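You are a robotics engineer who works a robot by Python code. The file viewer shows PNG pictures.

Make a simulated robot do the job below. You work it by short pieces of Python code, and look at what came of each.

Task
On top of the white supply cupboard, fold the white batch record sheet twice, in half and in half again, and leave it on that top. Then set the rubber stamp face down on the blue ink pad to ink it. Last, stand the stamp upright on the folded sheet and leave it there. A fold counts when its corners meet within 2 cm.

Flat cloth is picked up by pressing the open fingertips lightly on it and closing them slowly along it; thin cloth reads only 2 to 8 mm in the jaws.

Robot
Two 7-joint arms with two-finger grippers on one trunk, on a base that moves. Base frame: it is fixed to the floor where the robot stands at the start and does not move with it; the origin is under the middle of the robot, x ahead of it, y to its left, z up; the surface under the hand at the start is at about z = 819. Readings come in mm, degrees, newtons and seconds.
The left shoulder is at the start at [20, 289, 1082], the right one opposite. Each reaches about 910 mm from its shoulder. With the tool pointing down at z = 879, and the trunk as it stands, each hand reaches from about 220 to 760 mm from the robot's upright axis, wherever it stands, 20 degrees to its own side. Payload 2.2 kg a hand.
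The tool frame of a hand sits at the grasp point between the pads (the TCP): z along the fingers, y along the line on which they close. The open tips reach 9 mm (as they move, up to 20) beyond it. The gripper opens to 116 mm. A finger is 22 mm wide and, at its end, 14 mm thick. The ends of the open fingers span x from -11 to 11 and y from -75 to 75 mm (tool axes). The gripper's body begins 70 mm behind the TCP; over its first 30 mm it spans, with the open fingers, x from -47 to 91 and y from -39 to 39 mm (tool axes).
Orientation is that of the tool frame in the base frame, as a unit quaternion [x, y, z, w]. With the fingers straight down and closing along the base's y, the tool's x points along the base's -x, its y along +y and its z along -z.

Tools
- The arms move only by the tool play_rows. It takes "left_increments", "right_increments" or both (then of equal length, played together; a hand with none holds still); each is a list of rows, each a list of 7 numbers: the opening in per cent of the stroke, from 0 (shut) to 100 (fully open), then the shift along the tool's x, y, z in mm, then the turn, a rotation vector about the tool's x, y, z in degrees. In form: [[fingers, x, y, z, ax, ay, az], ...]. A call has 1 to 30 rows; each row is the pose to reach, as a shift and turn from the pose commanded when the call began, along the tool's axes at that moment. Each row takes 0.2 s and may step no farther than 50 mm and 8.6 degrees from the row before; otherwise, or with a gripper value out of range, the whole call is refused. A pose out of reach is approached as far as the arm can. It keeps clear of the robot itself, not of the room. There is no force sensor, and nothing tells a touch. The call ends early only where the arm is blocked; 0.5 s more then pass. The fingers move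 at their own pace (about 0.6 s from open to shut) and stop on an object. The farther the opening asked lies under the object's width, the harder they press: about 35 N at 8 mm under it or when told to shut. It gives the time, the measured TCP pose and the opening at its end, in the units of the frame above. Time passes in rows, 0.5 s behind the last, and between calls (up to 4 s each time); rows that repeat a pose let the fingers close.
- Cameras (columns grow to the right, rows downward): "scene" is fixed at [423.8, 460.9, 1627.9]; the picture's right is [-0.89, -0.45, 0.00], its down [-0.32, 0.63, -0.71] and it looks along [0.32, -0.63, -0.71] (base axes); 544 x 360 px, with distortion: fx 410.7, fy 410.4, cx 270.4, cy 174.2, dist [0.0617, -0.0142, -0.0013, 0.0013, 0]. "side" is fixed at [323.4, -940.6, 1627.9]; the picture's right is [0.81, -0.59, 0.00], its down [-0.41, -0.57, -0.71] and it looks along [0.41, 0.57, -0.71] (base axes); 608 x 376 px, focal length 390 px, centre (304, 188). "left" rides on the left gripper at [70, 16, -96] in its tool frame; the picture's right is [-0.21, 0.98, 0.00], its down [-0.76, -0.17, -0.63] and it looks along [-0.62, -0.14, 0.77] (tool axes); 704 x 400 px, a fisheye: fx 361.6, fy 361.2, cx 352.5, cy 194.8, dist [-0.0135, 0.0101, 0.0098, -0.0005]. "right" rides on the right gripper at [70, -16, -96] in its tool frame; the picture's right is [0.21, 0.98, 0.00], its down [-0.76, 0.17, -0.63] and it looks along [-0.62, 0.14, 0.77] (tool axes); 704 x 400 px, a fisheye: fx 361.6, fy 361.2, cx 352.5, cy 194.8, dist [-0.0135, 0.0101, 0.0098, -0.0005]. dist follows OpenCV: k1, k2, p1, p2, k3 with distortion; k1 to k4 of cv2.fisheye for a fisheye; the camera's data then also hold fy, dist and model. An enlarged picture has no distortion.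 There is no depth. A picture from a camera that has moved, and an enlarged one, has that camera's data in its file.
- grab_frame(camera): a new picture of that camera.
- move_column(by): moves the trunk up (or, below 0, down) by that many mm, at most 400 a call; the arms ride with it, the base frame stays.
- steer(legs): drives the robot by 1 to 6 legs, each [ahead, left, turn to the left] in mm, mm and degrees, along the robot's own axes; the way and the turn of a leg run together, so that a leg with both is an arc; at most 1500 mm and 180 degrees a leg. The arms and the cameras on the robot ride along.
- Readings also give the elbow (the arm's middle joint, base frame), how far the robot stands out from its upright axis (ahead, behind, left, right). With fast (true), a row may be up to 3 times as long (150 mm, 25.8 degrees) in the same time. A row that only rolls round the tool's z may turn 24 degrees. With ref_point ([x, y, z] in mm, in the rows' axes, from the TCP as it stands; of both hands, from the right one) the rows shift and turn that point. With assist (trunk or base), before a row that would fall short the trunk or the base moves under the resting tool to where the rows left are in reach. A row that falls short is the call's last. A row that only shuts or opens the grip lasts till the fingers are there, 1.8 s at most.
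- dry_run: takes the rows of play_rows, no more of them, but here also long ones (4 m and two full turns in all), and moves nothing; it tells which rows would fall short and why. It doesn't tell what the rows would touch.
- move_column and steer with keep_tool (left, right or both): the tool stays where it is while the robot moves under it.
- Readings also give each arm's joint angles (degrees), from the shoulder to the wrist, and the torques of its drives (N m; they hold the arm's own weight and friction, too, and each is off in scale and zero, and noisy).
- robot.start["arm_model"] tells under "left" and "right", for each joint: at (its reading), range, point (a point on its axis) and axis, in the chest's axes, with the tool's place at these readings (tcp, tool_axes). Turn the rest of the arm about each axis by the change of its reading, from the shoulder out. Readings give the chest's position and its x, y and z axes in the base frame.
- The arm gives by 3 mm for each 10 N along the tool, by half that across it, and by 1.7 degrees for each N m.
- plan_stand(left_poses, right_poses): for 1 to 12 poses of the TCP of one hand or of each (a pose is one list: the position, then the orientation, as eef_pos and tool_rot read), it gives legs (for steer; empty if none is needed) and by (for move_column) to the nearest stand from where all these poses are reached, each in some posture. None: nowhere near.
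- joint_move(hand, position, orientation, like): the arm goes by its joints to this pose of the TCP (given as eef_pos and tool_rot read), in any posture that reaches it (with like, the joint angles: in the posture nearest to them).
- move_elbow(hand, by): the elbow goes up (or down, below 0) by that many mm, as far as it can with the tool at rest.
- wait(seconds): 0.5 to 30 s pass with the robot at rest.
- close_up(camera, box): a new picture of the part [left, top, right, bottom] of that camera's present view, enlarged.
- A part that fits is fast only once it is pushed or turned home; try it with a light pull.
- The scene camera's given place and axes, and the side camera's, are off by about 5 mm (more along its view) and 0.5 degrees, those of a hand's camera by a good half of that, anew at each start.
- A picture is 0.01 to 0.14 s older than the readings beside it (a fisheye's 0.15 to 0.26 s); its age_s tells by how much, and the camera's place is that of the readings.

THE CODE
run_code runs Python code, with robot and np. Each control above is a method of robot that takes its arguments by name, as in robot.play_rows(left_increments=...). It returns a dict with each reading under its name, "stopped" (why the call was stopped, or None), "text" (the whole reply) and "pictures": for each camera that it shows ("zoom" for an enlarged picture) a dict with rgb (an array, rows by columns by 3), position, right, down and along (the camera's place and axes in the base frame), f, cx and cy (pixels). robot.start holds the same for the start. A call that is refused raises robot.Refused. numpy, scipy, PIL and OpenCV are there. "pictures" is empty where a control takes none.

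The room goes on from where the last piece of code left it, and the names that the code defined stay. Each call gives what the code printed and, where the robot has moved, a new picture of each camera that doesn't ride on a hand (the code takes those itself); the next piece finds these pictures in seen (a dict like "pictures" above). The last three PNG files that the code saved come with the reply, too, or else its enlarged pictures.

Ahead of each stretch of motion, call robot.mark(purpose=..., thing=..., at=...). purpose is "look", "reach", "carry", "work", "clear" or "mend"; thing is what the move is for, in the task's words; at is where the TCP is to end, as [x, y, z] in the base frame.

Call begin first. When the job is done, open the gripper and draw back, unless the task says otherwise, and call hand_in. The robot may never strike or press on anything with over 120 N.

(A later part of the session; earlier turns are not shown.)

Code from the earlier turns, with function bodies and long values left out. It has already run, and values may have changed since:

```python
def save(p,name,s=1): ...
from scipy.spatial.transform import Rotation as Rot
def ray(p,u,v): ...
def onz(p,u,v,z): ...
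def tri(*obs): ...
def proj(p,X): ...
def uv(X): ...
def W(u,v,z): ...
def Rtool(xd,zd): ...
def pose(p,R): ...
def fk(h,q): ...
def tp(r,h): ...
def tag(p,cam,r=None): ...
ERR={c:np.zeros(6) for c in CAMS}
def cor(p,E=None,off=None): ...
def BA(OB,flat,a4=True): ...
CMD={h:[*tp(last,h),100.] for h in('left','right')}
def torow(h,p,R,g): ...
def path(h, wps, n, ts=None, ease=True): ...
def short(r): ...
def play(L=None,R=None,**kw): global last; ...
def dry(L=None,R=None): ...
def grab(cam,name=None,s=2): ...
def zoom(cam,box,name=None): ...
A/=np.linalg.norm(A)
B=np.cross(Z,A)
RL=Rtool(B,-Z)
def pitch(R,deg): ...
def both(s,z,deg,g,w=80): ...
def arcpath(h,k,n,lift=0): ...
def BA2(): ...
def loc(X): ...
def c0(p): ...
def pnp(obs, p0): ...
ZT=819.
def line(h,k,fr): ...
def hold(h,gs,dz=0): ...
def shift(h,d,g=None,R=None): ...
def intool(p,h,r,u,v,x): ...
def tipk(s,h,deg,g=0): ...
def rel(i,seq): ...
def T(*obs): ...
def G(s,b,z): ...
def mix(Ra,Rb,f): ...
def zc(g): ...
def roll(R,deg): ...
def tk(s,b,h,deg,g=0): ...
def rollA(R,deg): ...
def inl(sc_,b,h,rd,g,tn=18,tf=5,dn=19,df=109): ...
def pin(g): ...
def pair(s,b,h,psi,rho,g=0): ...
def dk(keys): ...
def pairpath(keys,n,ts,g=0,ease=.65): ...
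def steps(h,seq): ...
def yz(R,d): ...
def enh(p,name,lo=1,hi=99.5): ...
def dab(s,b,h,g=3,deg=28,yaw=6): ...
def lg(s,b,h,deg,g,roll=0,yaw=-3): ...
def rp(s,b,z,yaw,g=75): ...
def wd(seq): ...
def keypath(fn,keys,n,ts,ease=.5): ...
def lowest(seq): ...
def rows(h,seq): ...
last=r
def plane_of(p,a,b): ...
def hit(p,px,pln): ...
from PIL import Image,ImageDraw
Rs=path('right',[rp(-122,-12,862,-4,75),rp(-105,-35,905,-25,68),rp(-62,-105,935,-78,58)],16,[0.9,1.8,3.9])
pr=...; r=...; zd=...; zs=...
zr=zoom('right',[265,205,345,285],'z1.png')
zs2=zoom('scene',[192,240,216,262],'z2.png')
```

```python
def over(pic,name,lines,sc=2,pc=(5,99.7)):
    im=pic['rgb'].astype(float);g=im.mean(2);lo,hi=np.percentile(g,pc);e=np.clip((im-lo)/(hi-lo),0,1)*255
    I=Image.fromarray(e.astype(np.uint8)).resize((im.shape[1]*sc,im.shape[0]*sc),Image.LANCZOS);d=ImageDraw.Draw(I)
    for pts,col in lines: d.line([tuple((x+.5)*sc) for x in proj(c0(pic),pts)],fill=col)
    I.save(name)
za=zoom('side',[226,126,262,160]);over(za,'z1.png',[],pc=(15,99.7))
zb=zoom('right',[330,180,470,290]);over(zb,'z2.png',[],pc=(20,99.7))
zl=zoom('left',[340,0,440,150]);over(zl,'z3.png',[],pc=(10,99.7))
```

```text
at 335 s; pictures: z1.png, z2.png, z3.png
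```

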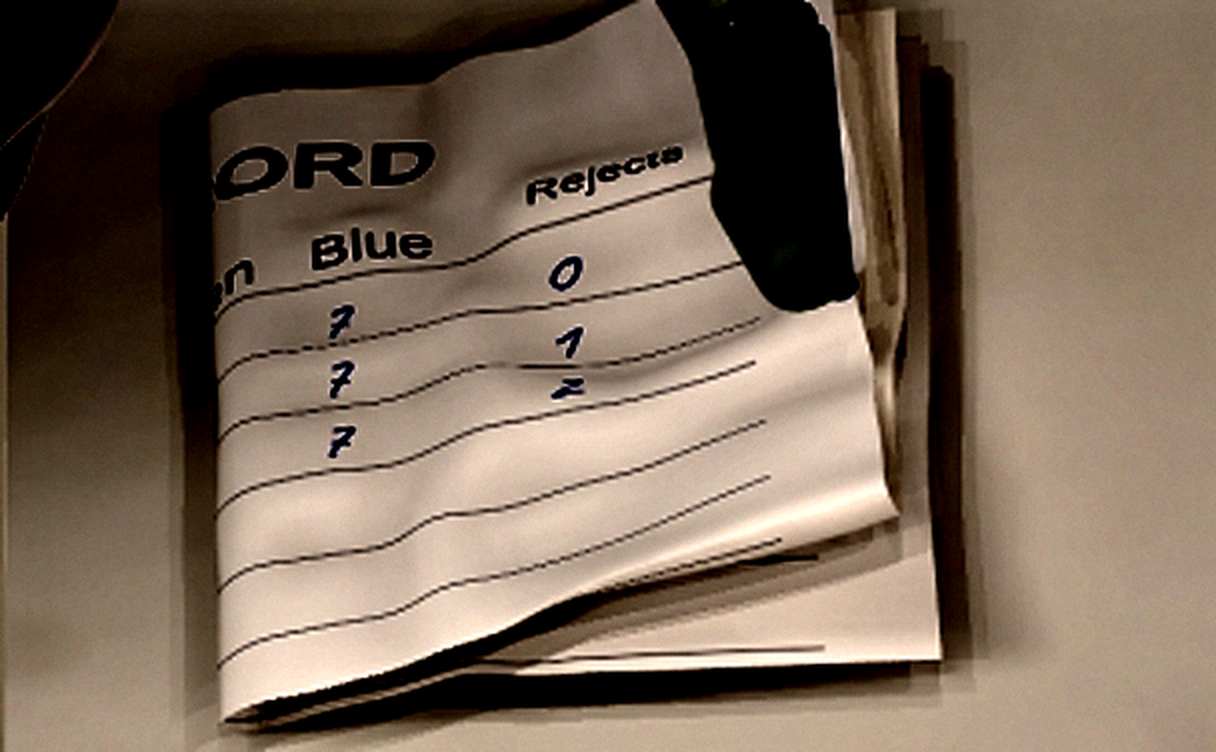

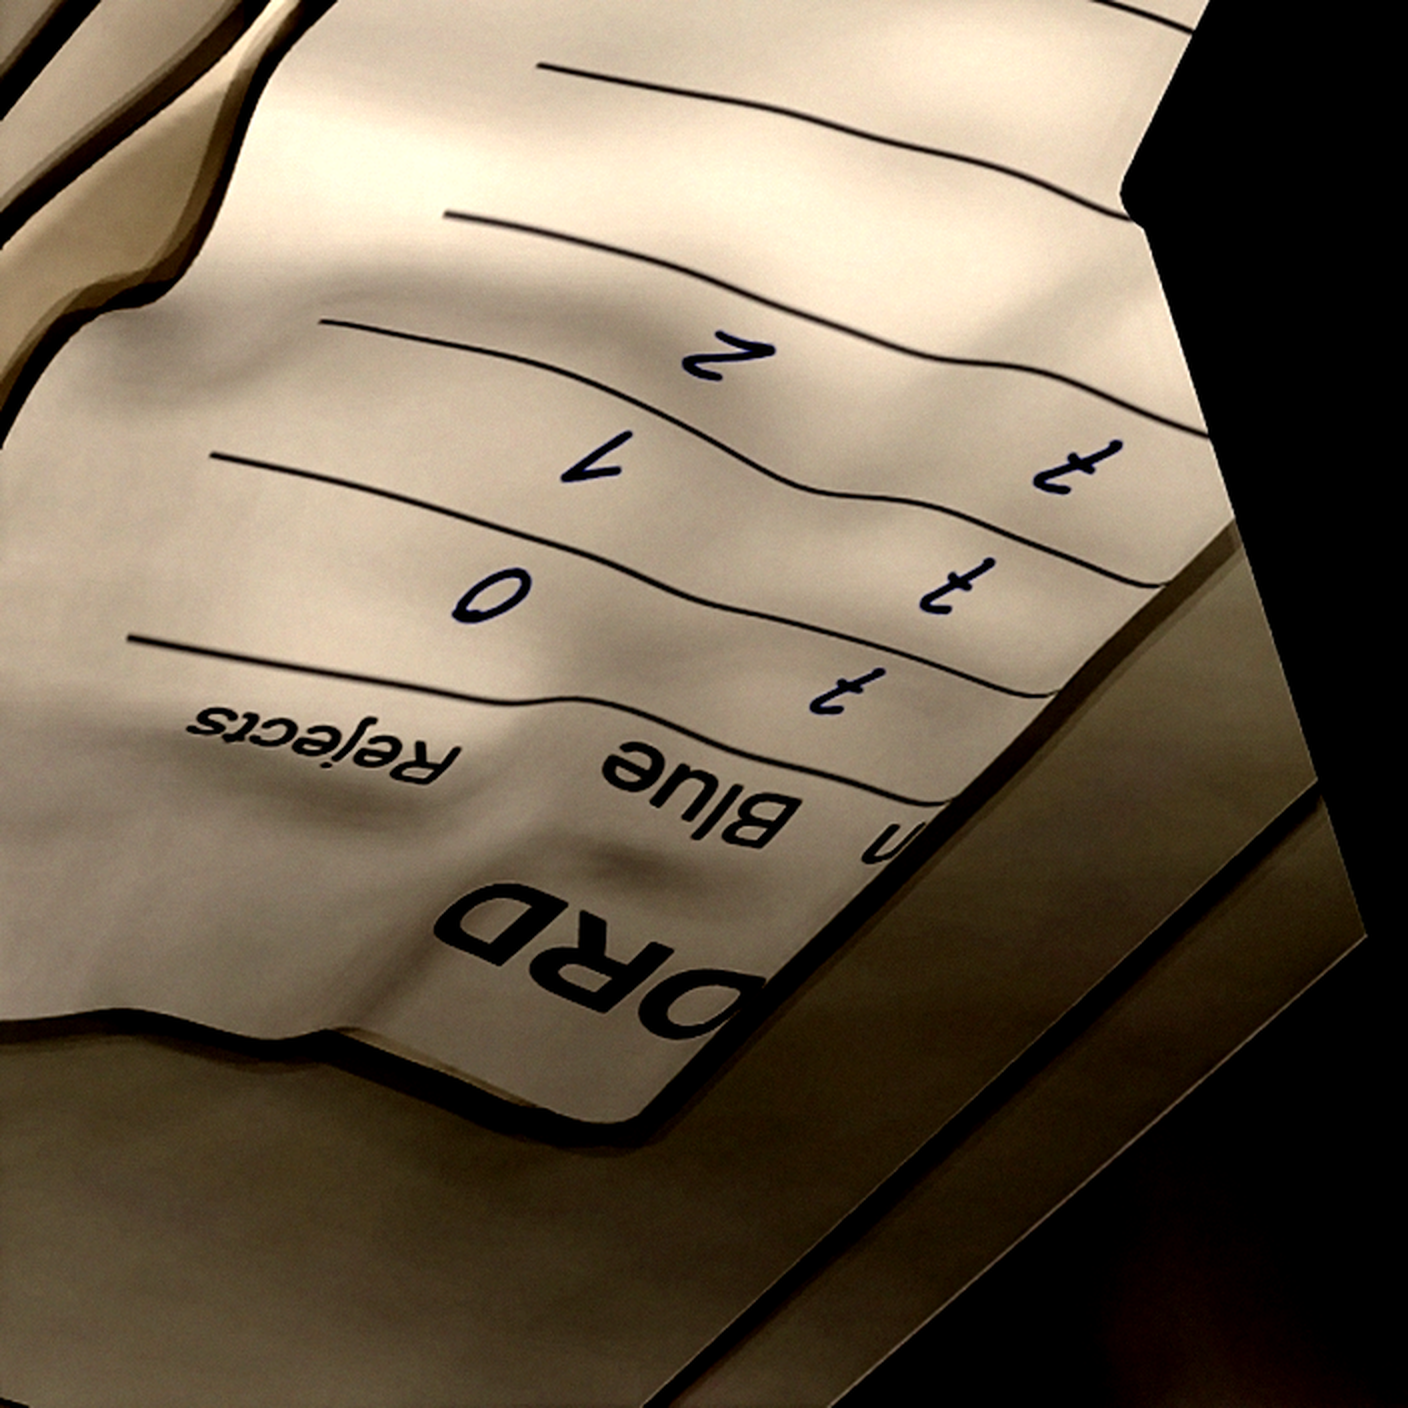

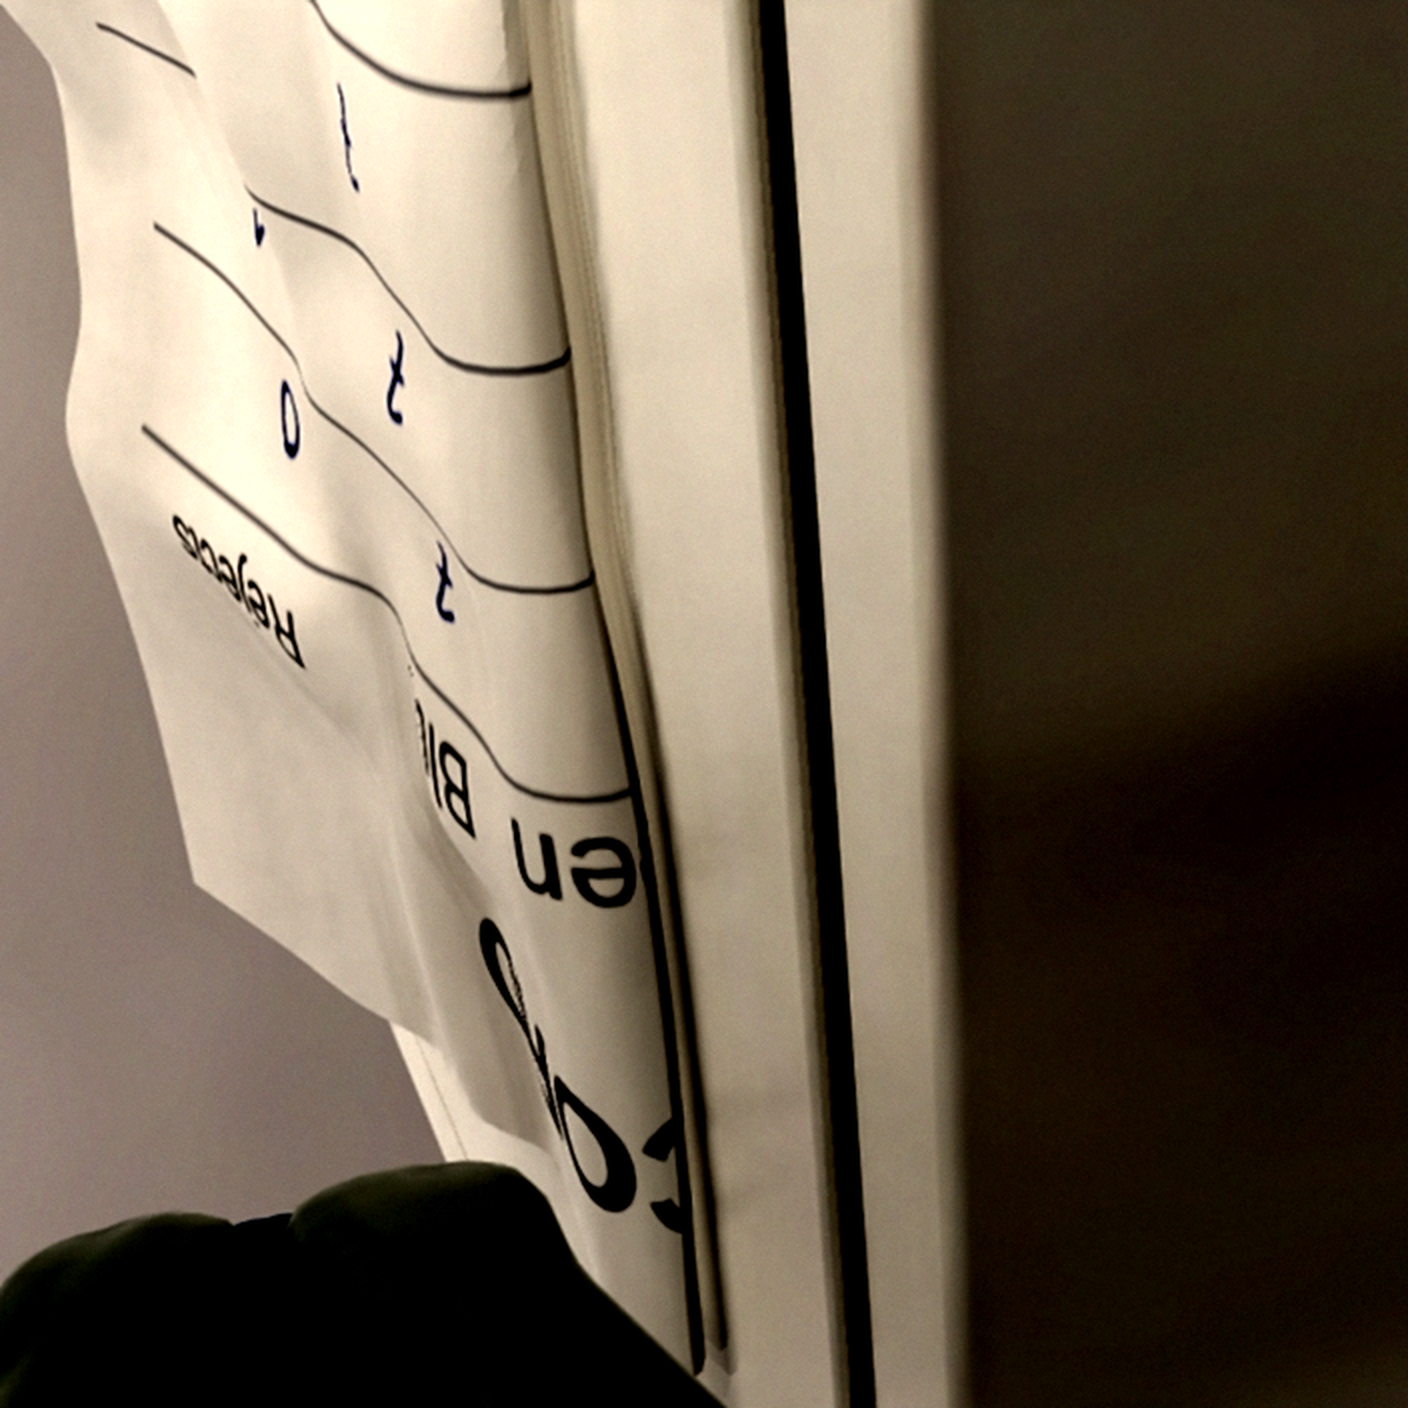

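```python
pl=grab('left')
Pl,Rl=tp(last,'left')
def intool(p,P,R,u,v,x=11):
    o,d=ray(p,u/2,v/2);o=R.inv().apply(o-P);d=R.inv().apply(d);return (o+d*(x-o[0])/d[0]).round(1)
for nm,px in [('apex',(683,257)),('outLow',(745,245)),('outUp',(618,266)),('padrearLow',(785,365)),('padrearUp',(565,412)),('knLow',(863,352)),('knUp',(490,414))]:
    print('g0',nm,intool(pl,Pl,Rl,*px),intool(c0(pl),Pl,Rl,*px))
for nm,px in [('padtipLow',(760,235)),('outLow',(828,230)),('padtipUp',(606,265)),('outUp',(545,285)),('padrearLow',(842,346)),('padrearUp',(508,416)),('knLow',(928,350)),('knUp',(436,430))]:
    print('g26',nm,intool(pl,Pl,Rl,*px),intool(c0(pl),Pl,Rl,*px))
print(ERR)
print('L1',T((zr,287,530),(zs2,148,131)))
print('L2',T((zr,229,381),(zs2,157,222)))
q=c0(zs2);print('L2 z828',loc(onz(q,157,222,828)),loc(onz(c0(zr),229,381,828)),'L3',loc(onz(c0(zr),211,330,824)))
print('foldL',T((zb,620/2,1120/2),(zs,293,322)))
print('foldR',loc(onz(c0(za),222/2,722/2,822)),'tubeL',loc(onz(c0(za),940/2,660/2,821)),'foldL side',loc(onz(c0(za),212/2,112/2,827)))
```

```text
g0 apex [11.  -0.7 18.4] [11.   0.2 17.8]
g0 outLow [11.  10.5 18.5] [11. 11. 18.]
g0 outUp [ 11.  -12.9  20. ] [ 11.  -11.5  19.2]
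g0 padrearLow [ 11.   14.3 -17.5] [ 11.   14.8 -16.2]
g0 padrearUp [ 11.  -16.8 -19.5] [ 11.  -15.1 -18.4]
g0 knLow [ 11.   25.  -17.6] [ 11.   25.2 -16.2]
g0 knUp [ 11.  -29.2 -17. ] [ 11.  -27.1 -16.1]
g26 padtipLow [11.  13.4 21.2] [11.  13.7 20.6]
g26 outLow [11.  25.4 18.6] [11.  25.3 18.2]
g26 padtipUp [ 11.  -15.4  21.3] [ 11.  -13.9  20.5]
g26 outUp [ 11.  -27.   18.7] [ 11.  -25.1  17.9]
g26 padrearLow [ 11.   22.4 -15.5] [ 11.   22.7 -14.2]
g26 padrearUp [ 11.  -25.9 -18.2] [ 11.  -24.  -17.2]
g26 knLow [ 11.   33.6 -19.5] [ 11.   33.5 -18. ]
g26 knUp [ 11.  -38.1 -18.6] [ 11.  -35.7 -17.6]
{'scene': array([-0.64, -3.28,  0.53, -0.13, -0.08,  0.23]), 'side': array([ 5.29,  4.23, -6.17,  0.05, -0.  ,  0.21]), 'left': array([-1.46,  0.94,  4.34,  0.36, -0.44, -0.04]), 'right': array([-9.37, -1.62,  9.3 ,  0.17, -0.3 ,  0.48])}
L1 (array([-82.69,  56.87, 849.74]), [0.6, 0.6])
L2 (array([-77.78,  59.72, 826.79]), [4.6, 4.6])
L2 z828 [-83.38  58.34 828.  ] [-74.27  62.57 828.  ] L3 [-70.74  59.83 824.  ]
foldL (array([-176.4 ,   64.32,  824.84]), [2.0, 2.0])
foldR [-187.18  -81.73  822.  ] tubeL [-85.67 -89.56 821.  ] foldL side [-176.62   56.35  827.  ]
at 335 s; pictures: none, as the robot has not moved
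```

```python
def gapof(g): return float(np.interp(g,[0,24,58,62,75,100],[0,26,65,70.5,85,116]))
def fork(hand,s,b,z,pd,roll,g,yaw):
    # places K: the fold-side tip corner of the lower pad
    R=yz(pitch(RL,90-pd),yaw)
    d=np.cos(np.radians(yaw))*A+np.sin(np.radians(yaw))*B
    if hand=='left': R=R*Rot.from_euler('z',-180,degrees=True);sg=1
    else: sg=-1
    R=Rot.from_rotvec(-sg*d*np.radians(roll))*R
    return (G(s,b,z)-R.apply([11,sg*gapof(g)/2,19.5]),R,g)
def fl(*k): return fork('left',*k)
def fr(*k): return fork('right',*k)
def pinp(hand,s,b,h,deg,yaw,g=0):
    R=yz(pitch(RL,deg),yaw);sg=-1
    if hand=='left': R=R*Rot.from_euler('z',-180,degrees=True);sg=1
    return (G(s,b,ZT+h)-R.apply([0,sg*(11+gapof(g)/2),18.3]),R,g)
def Kof(hand,pose=None):
    p_,R_,g=pose or CMD[hand];sg=1 if hand=='left' else -1
    return loc(p_+R_.apply([11,sg*gapof(g)/2,19.5]))
def low(seq,hand='left'):
    out=[]
    for p_,R_,g in seq:
        y=gapof(g)/2
        P=[(91,34,-80),(91,-34,-80),(91,34,-115),(91,-34,-115),(-47,39,-70),(-47,-39,-70),(30,39,-70),(30,-39,-70)]+[(x,sy*(36.5+y*.65),-17) for x in(-11,11) for sy in(-1,1)]+[(x,sy*(11.5+y),18) for x in(-11,11) for sy in(-1,1)]
        hs=[q[2]-819 for q in [loc(p_+R_.apply(x)) for x in P] if q[0]>-240 and q[1]<175];out.append(int(min(hs)) if hs else None)
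    return out
print(Kof('left'))
K0=Kof('left')
keys=[(K0[0],K0[1],K0[2],11,0,0,5),(-225,-2,893,14,0,6,3),(-150,20,905,20,0,14,-18),(-85,62,885,26,0,22,-56),(-80,76,848,27,0,24,-70)]
Ls=keypath(fl,keys,22,[0,1,2.1,3.5,4.6])
print(np.degrees((fl(*keys[0])[1]*CMD['left'][1].inv()).magnitude()),wd(Ls),low(Ls),steps('left',Ls))
Rpin=pinp('right',-176,-60,1,38,72)
R0=CMD['right'][1]
Rs=path('right',[(G(-85,-150,945),mix(R0,Rpin[1],.45),35),(G(-150,-120,915),mix(R0,Rpin[1],.87),8),pinp('right',-176,-62,28,38,72),Rpin],24,[2,3.8,4.7,5.6])
Ls=Ls+[Ls[-1]]*2
print(low(Rs),steps('right',Rs));r=dry(Ls,Rs)
```

```text
[-256.55  -10.92  854.9 ]
0.0 [296, 292, 289, 287, 286, 287, 289, 295, 307, 325, 346, 376, 411, 446, 476, 495, 511, 524, 534, 543, 549, 553] [None, None, None, 79, 59, 64, 67, 59, 63, 66, 67, 66, 63, 60, 56, 51, 46, 40, 34, 27, 22, 17] (np.float64(23.0), np.float64(8.1))
[98, 99, 100, 101, 101, 101, 100, 99, 98, 97, 94, 90, 85, 79, 73, 64, 49, 34, 24, 16, 10, 6, 2, 0] (np.float64(29.6), np.float64(8.9))
every row is in reach
at 335 s; pictures: scene, side
```

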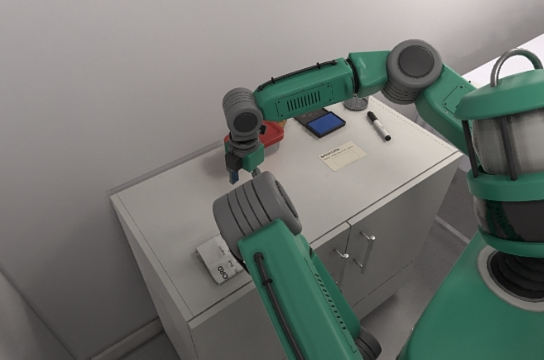

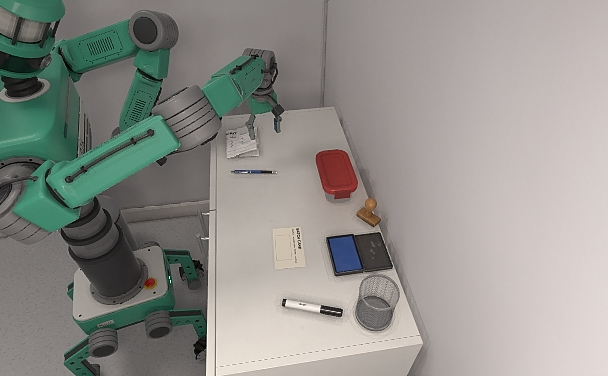

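```python
Ls=keypath(fl,keys,23,[0,1,2.1,3.5,4.6]);Ls=Ls+[Ls[-1]]*2
Rs=path('right',[(G(-85,-150,945),mix(R0,Rpin[1],.45),35),(G(-150,-120,915),mix(R0,Rpin[1],.85),8),pinp('right',-176,-62,28,38,72),Rpin],25,[2,3.8,4.7,5.6])
print(steps('right',Rs));r=dry(Ls,Rs)
if 'every row is in reach' in r['text'] and steps('right',Rs)[1]<8.6:
    robot.mark(purpose='reach',thing='batch record sheet',at=[float(x) for x in Ls[-1][0]])
    r=play(Ls,Rs);print(uv(r['left_elbow']))
    pr=grab('right','r.png');pl=grab('left','l.png');zs=zoom('scene',[175,220,255,290],'z1.png')
```

```text
(np.float64(28.4), np.float64(8.1))
every row is in reach
left [845.   76.8 869.5] err [ 0.35 -1.1   1.06] rot err [-0.09 -0.02  0.21] gap 26.6 q [120.4, 20.7, 15.1, 88.8, -121.1, 48.2, 134.1] tq [26.01, -2.31, 6.24, -6.63, 0.41, 0.83, 0.09]
right [688.5 -21.1 843.4] err [-1.56  1.84  2.21] rot err [ 0.07 -0.11  0.13] gap 0.0 q [131.9, -3.4, 31.4, 112.9, -38.1, 8.1, 84.0] tq [23.81, 6.44, 3.17, -4.71, -0.15, 0.65, -0.04]
stopped None clock 341.0 chest [232.0, 71.8, 1065.5]
[ 421.45  626.65 1213.2 ]
at 341 s; pictures: scene, side, r.png, l.png, z1.png
```

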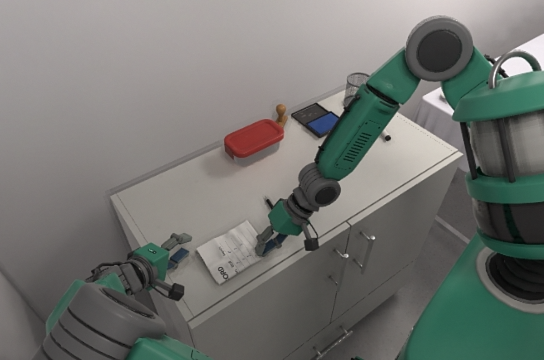

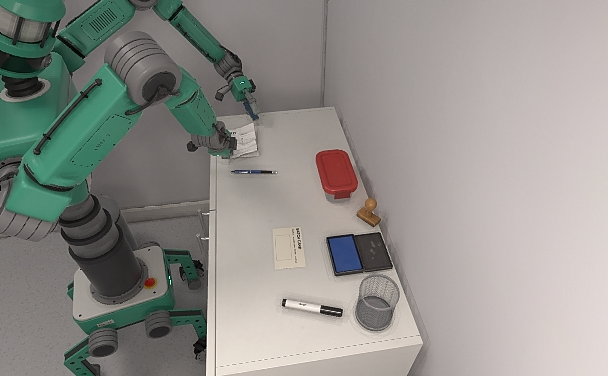

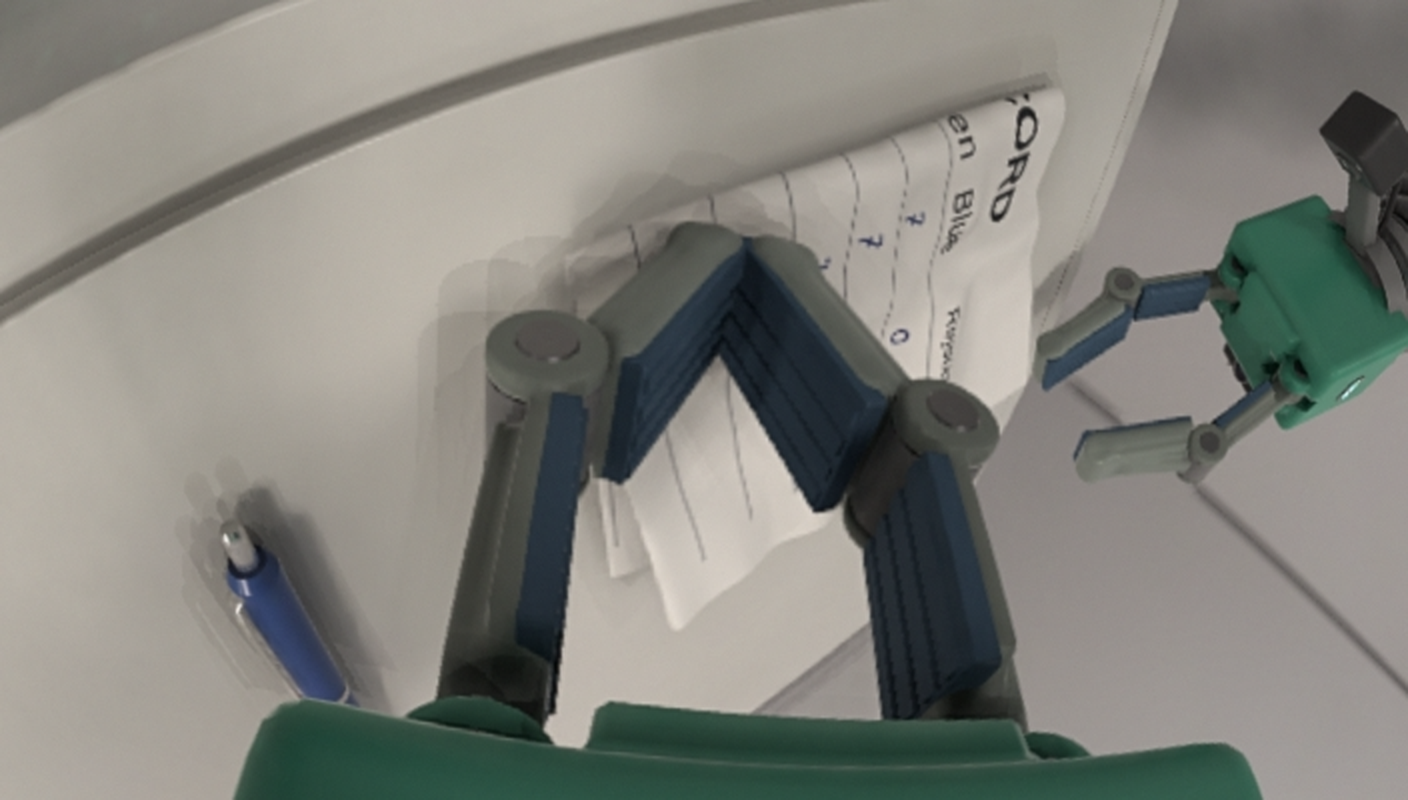

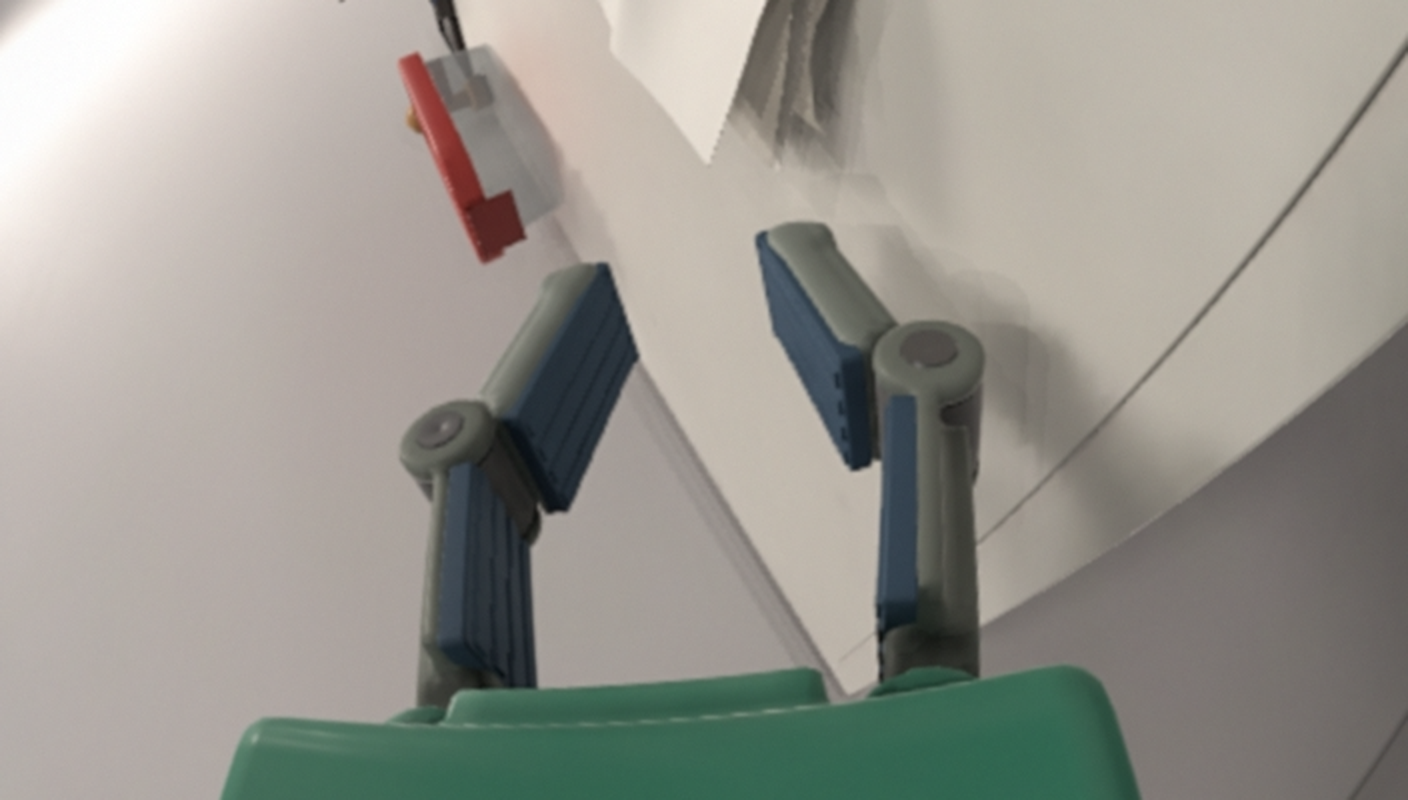

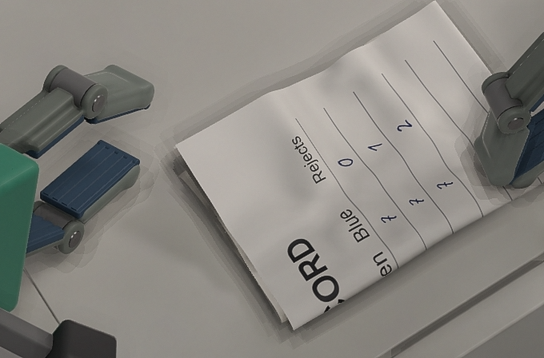

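```python
zl=zoom('left',[335,0,455,130],'z1.png')
zs=zoom('scene',[178,232,218,272],'z2.png')
zd=zoom('side',[232,100,276,140],'z3.png')
Pl,Rl=tp(last,'left');print(Kof('left',(Pl,Rl,24)))
print(proj(c0(zs),Pl+Rl.apply([11,13.3,20.5])),proj(c0(zl),Pl+Rl.apply([11,13.3,20.5])),proj(c0(zd),Pl+Rl.apply([11,13.3,20.5])))
```

```text
[-79.18  75.07 849.08]
[[185.19 172.3 ]] [[269.43 639.92]] [[300.12 179.34]]
at 341 s; pictures: z1.png, z2.png, z3.png
```

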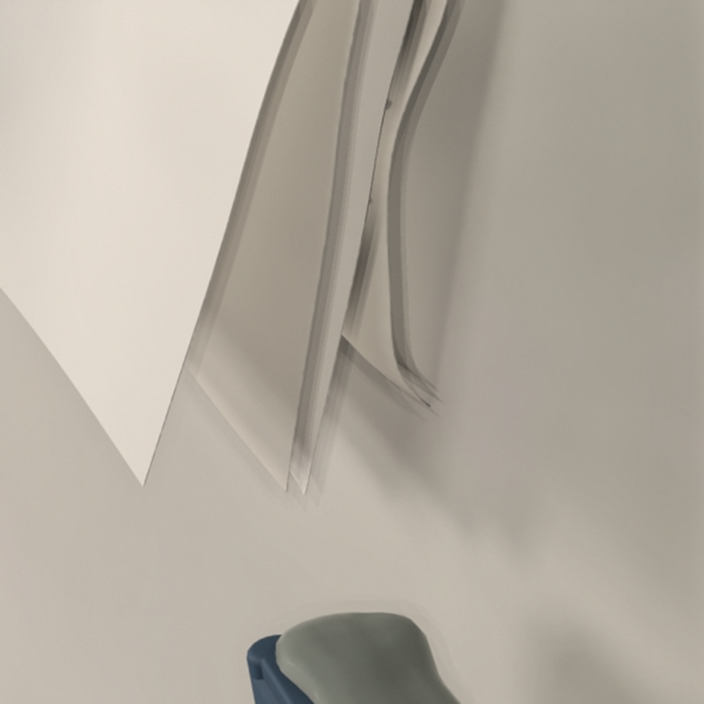

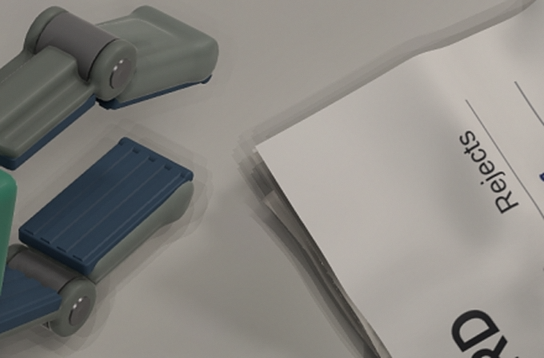

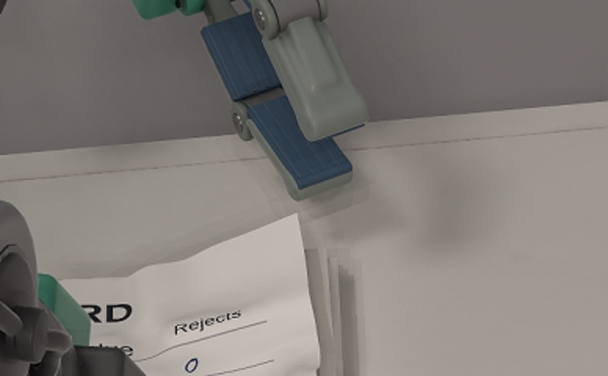

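```python
print('K ',T((zl,252,645),(zs,193,174),(zd,300,186)))
print('L1',T((zl,143,486),(zs,255,148),(zd,298,213)))
print('L2',T((zl,287,491),(zd,328,250)))
print('L3',T((zl,304,494),(zd,337,249)))
print('L4',T((zl,432,408),(zs,265,198)))
print('L2 s',loc(onz(c0(zl),287,491,832)),loc(onz(c0(zl),287,491,829)))
```

```text
K  (array([-79.03,  72.78, 847.82]), [1.9, 1.0, 1.0])
L1 (array([-82.18,  56.19, 847.8 ]), [1.8, 1.2, 0.9])
L2 (array([-72.19,  52.77, 832.53]), [1.3, 1.3])
L3 (array([-69.79,  52.96, 831.24]), [0.1, 0.1])
L4 (array([-78.35,  56.05, 820.34]), [1.6, 1.6])
L2 s [-69.19  51.28 832.  ] [-64.58  46.76 829.  ]
at 341 s; pictures: none, as the robot has not moved
```

```python
keys=[(-80,76,848,27,0,24,-70),(-77,58,848,27,0,24,-70),(-76,49,845,27,0,24,-70),(-78,47,841,27,0,24,-70),(-92,44,840.5,27,0,24,-70),(-118,40,842.5,27,0,24,-70)]
Ls=keypath(fl,keys,13,[0,1.6,2.7,3.6,5,7.5],ease=.3)
Rs=[pinp('right',-176,-60,h,38,72) for h in [0,-1]+[-1.3]*11]
print(low(Ls));r=dry(Ls,Rs)
if 'every row is in reach' in r['text']:
    robot.mark(purpose='work',thing='batch record sheet',at=[float(x) for x in Ls[-1][0]])
    r=play(Ls,Rs);print(uv(r['left_elbow']))
    pl=grab('left','l.png');zs=zoom('scene',[180,222,255,287],'z1.png');zd=zoom('side',[222,105,278,160],'z3.png')
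```

```text
[17, 17, 17, 16, 13, 10, 9, 9, 9, 9, 10, 10, 11]
every row is in reach
left [794.6  59.5 864.2] err [-1.04 -0.01  1.26] rot err [-0.09 -0.02  0.21] gap 26.6 q [122.1, 22.9, 18.8, 99.4, -117.1, 40.1, 126.7] tq [25.41, -1.43, 6.55, -5.43, 0.25, 1.02, 0.09]
right [689.6 -22.6 840.9] err [-0.46  0.34  2.01] rot err [ 0.07 -0.11  0.13] gap 0.0 q [131.4, -3.4, 31.2, 112.7, -38.1, 8.3, 83.8] tq [21.25, 4.63, 2.7, -4.74, -0.13, 0.38, -0.05]
stopped None clock 343.9 chest [231.0, 70.8, 1067.5]
[ 410.94  635.72 1222.5 ]
at 344 s; pictures: scene, side, l.png, z1.png, z3.png
```

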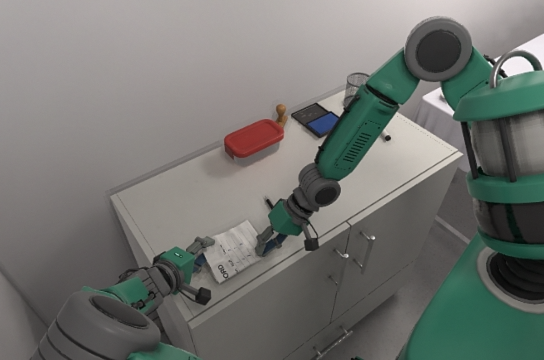

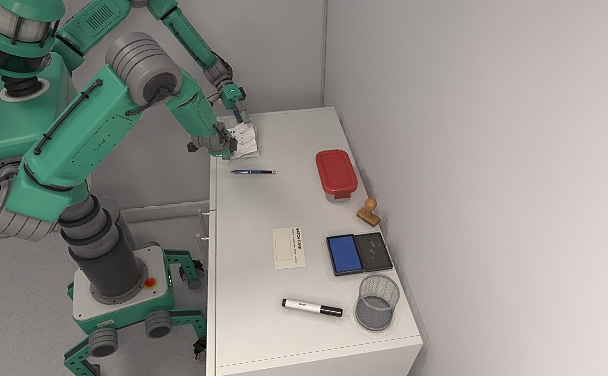

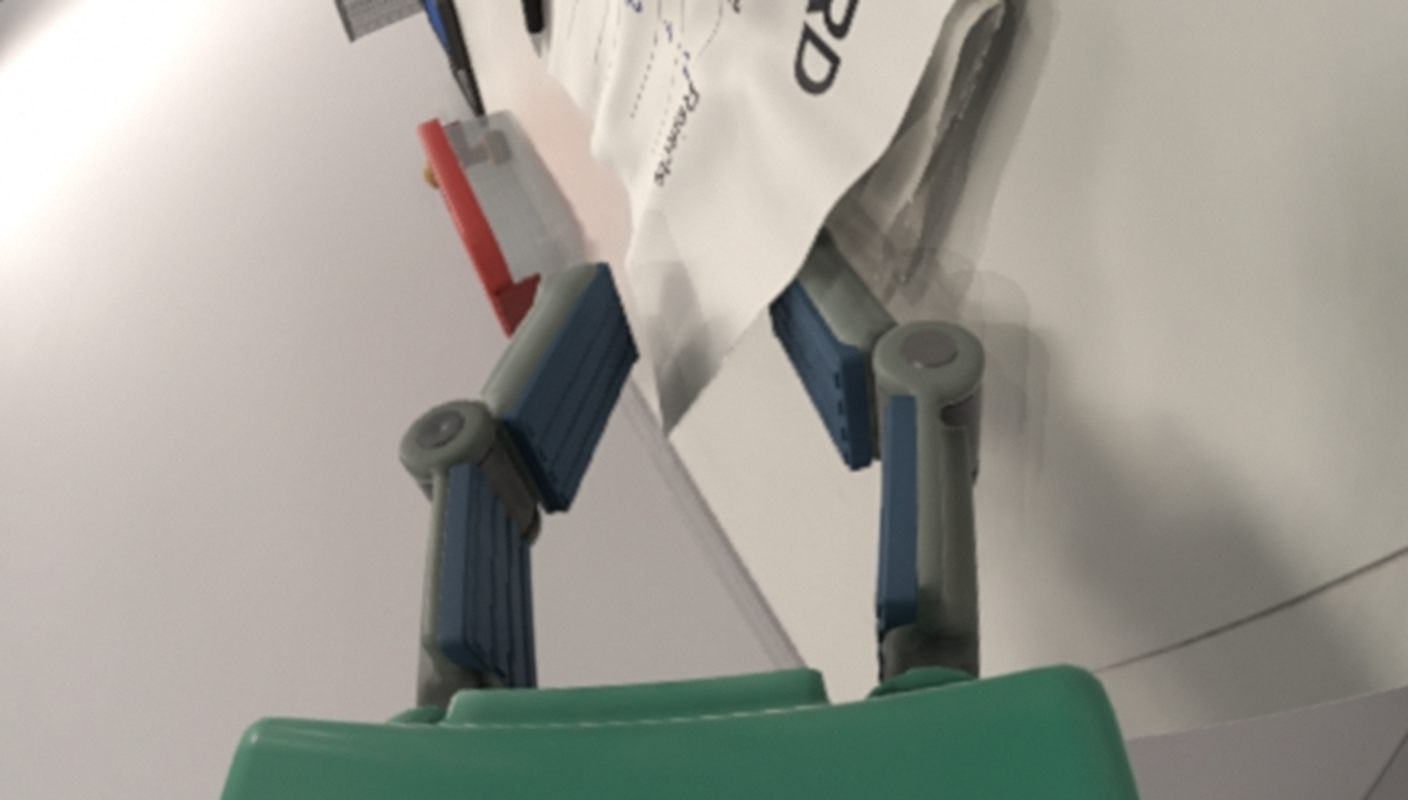

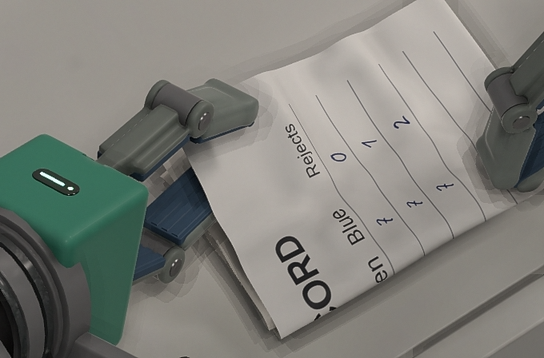

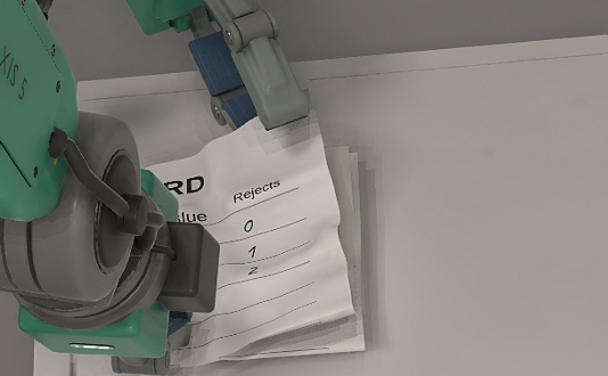

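```python
keys=[(-118,40,842.5,27,0,24,-70),(-119,40,848,30,6,8,-70),(-121,39,854,33,24,3.5,-70),(-123,39,858,35,44,3.5,-70)]
Ls=keypath(fl,keys,11,[0,1,2,3],ease=.35)
Rs=[pinp('right',-176,-60,h,38,72) for h in [-2]+[-2.8]*10]
print(low(Ls),steps('left',Ls));r=dry(Ls,Rs)
if 'every row is in reach' in r['text']:
    robot.mark(purpose='work',thing='batch record sheet',at=[float(x) for x in Ls[-1][0]])
    r=play(Ls,Rs);print(uv(r['left_elbow']))
    pl=grab('left','l.png');zs=zoom('scene',[180,222,255,287],'z1.png');zd=zoom('side',[222,105,278,160],'z3.png')
```

```text
[12, 13, 13, 14, 15, 16, 16, 17, 17, 16, 13] (np.float64(1.4), np.float64(6.5))
every row is in reach
left [796.7  63.  862.1] err [ 0.13 -0.65  2.58] rot err [ 0.23 -0.06  0.32] gap 2.4 q [114.0, -8.6, -16.7, 77.4, -103.2, 92.1, 172.0] tq [27.51, 2.82, -0.78, -6.85, 0.37, 0.98, 0.09]
right [689.9 -23.1 840.6] err [-0.16 -0.16  3.21] rot err [ 0.13 -0.25  0.1 ] gap 0.0 q [131.5, -3.4, 31.3, 112.7, -38.1, 8.4, 83.8] tq [20.09, 4.34, 1.76, -3.68, -0.1, 0.15, -0.05]
stopped None clock 346.9 chest [232.2, 69.8, 1065.7]
[ 484.62  469.12 1187.2 ]
at 347 s; pictures: scene, side, l.png, z1.png, z3.png
```

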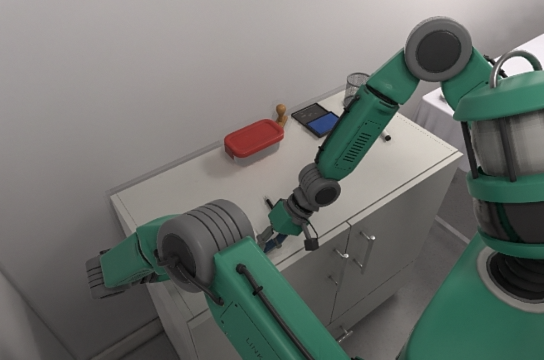

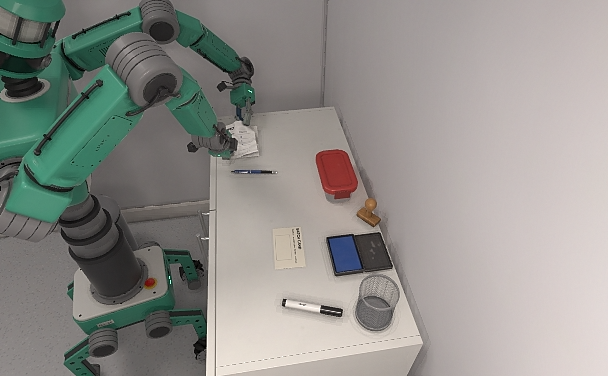

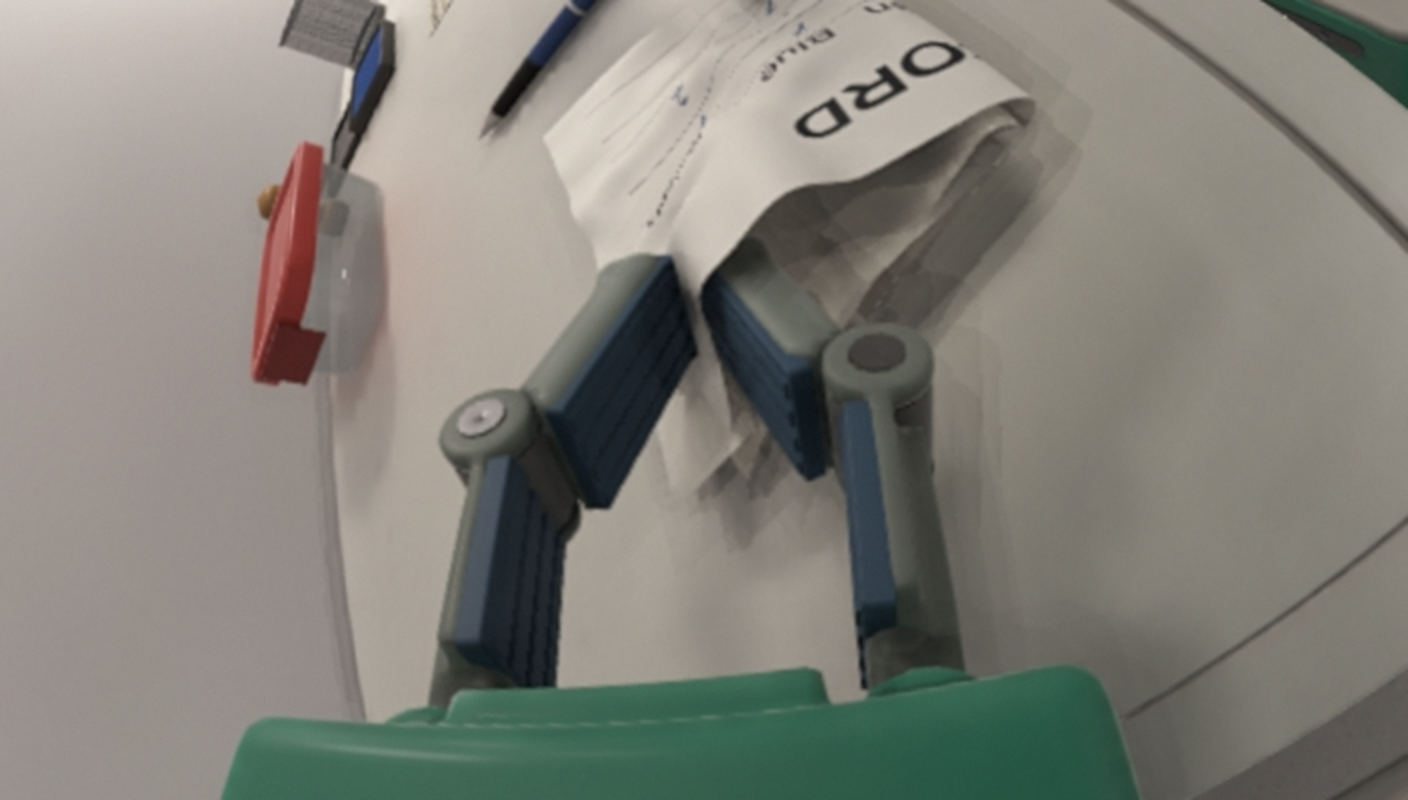

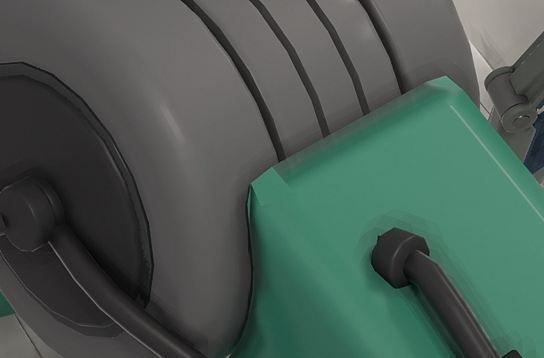

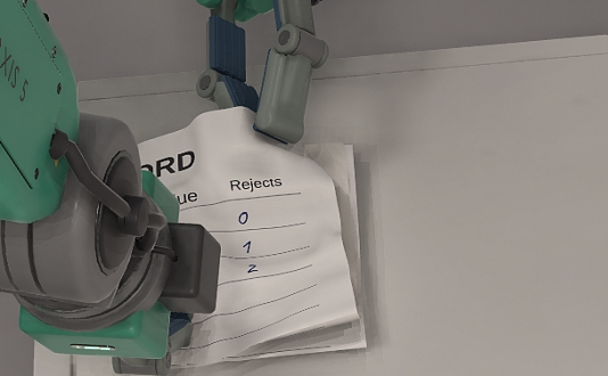

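```python
zl=zoom('left',[310,30,540,270],'z1.png')
zd=zoom('side',[234,112,264,136],'z2.png')
pr=grab('right','r.png')
```

```text
at 347 s; pictures: z1.png, z2.png, r.png
```

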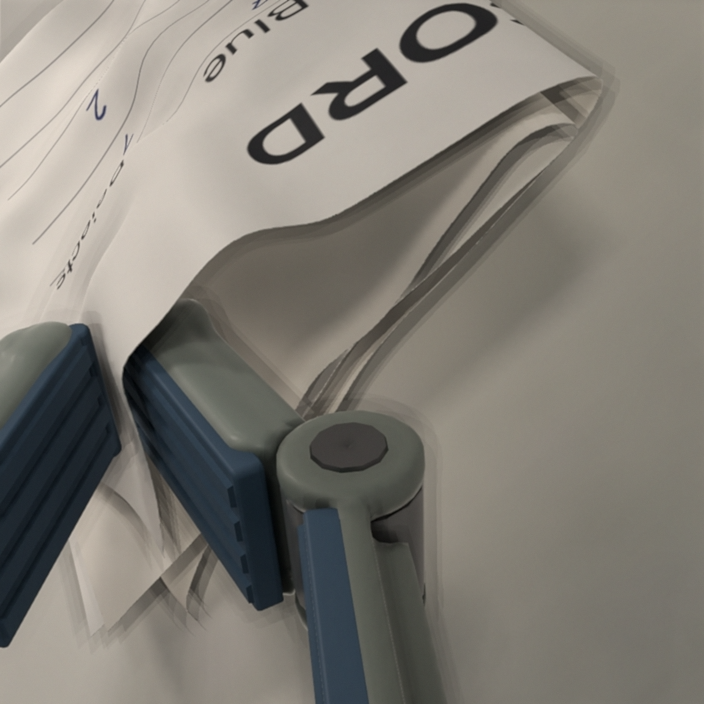

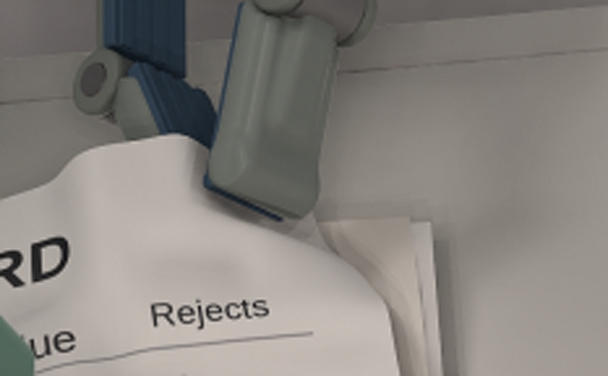

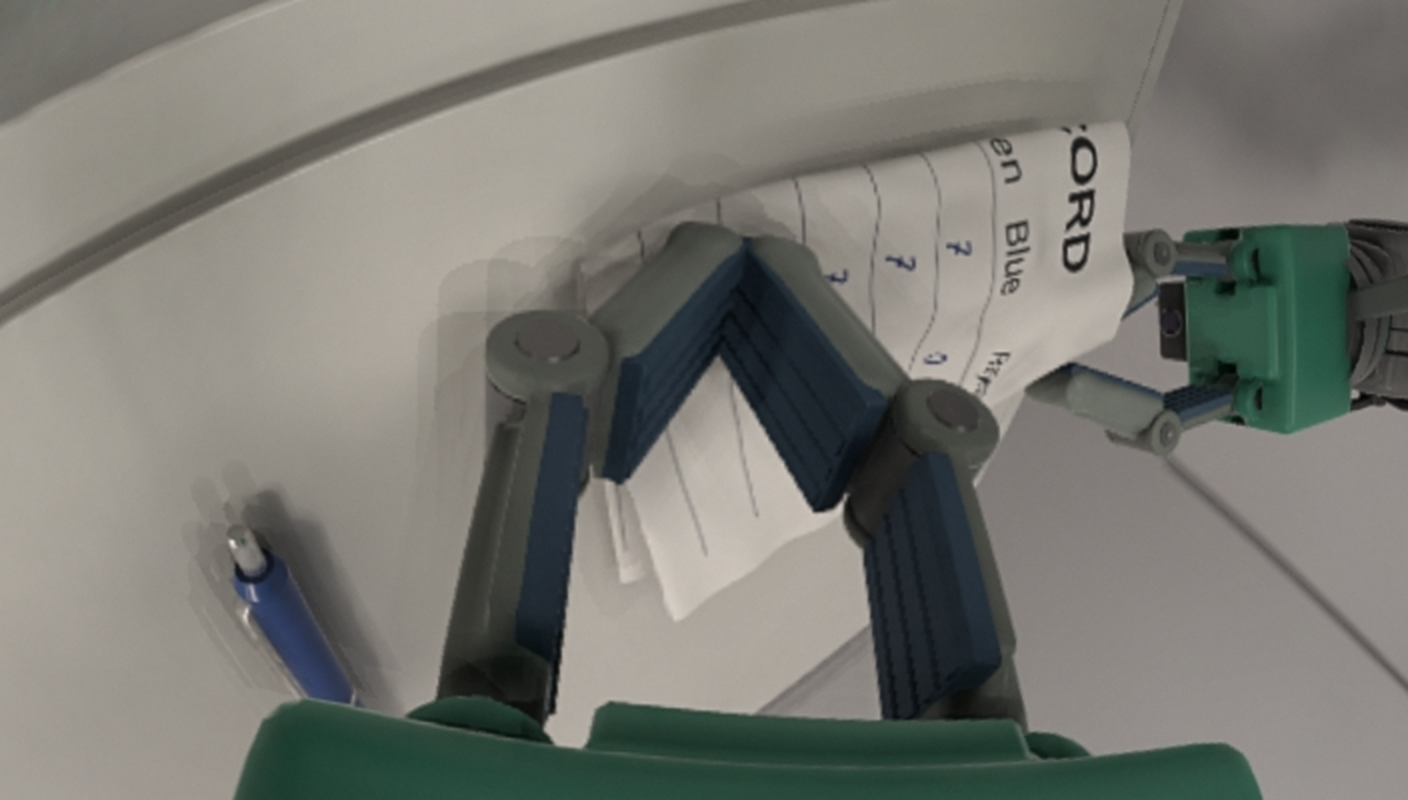

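```python
print('foldL',T((zl,597,77),(pr,1128/2,122/2)))
print('kink37',T((zl,232,238),(zd,90,150)),'at finger',T((zl,128,360),(zd,178,133)))
print('L1?',T((zl,165,570),(zd,322,224)))
for z in (826,832,838): print(z,loc(onz(c0(pr),985/2,141/2,z)),loc(onz(pr,985/2,141/2,z)))
Pr,Rr=tp(last,'right')
for nm,px in [('apex',(745,240)),('outLow',(680,228)),('outUp',(808,255)),('knLow',(547,342)),('knUp',(953,410))]:
    print(nm,intool(pr,Pr,Rr,*px),intool(c0(pr),Pr,Rr,*px))
```

```text
foldL (array([-178.2 ,   59.58,  844.12]), [1.1, 1.1])
kink37 (array([-141.27,   50.5 ,  864.34]), [0.1, 0.1]) at finger (array([-122.17,   50.67,  865.81]), [0.4, 0.4])
L1? (array([-92.86,  55.1 , 835.53]), [1.9, 1.9])
826 [-175.55   21.18  826.  ] [-177.38   36.59  826.  ]
832 [-182.19   10.48  832.  ] [-183.96   25.74  832.  ]
838 [-188.82   -0.22  838.  ] [-190.54   14.89  838.  ]
apex [11.   5.2 23.5] [11.  -0.6 12.3]
outLow [11.  -7.2 23.2] [ 11.  -10.9  12.1]
outUp [11.  17.4 22.7] [11.   9.5 11.5]
knLow [ 11.  -24.4 -18.2] [ 11.  -25.2 -21.9]
knUp [ 11.   36.1 -17.3] [ 11.   25.1 -21.7]
at 347 s; pictures: none, as the robot has not moved
```

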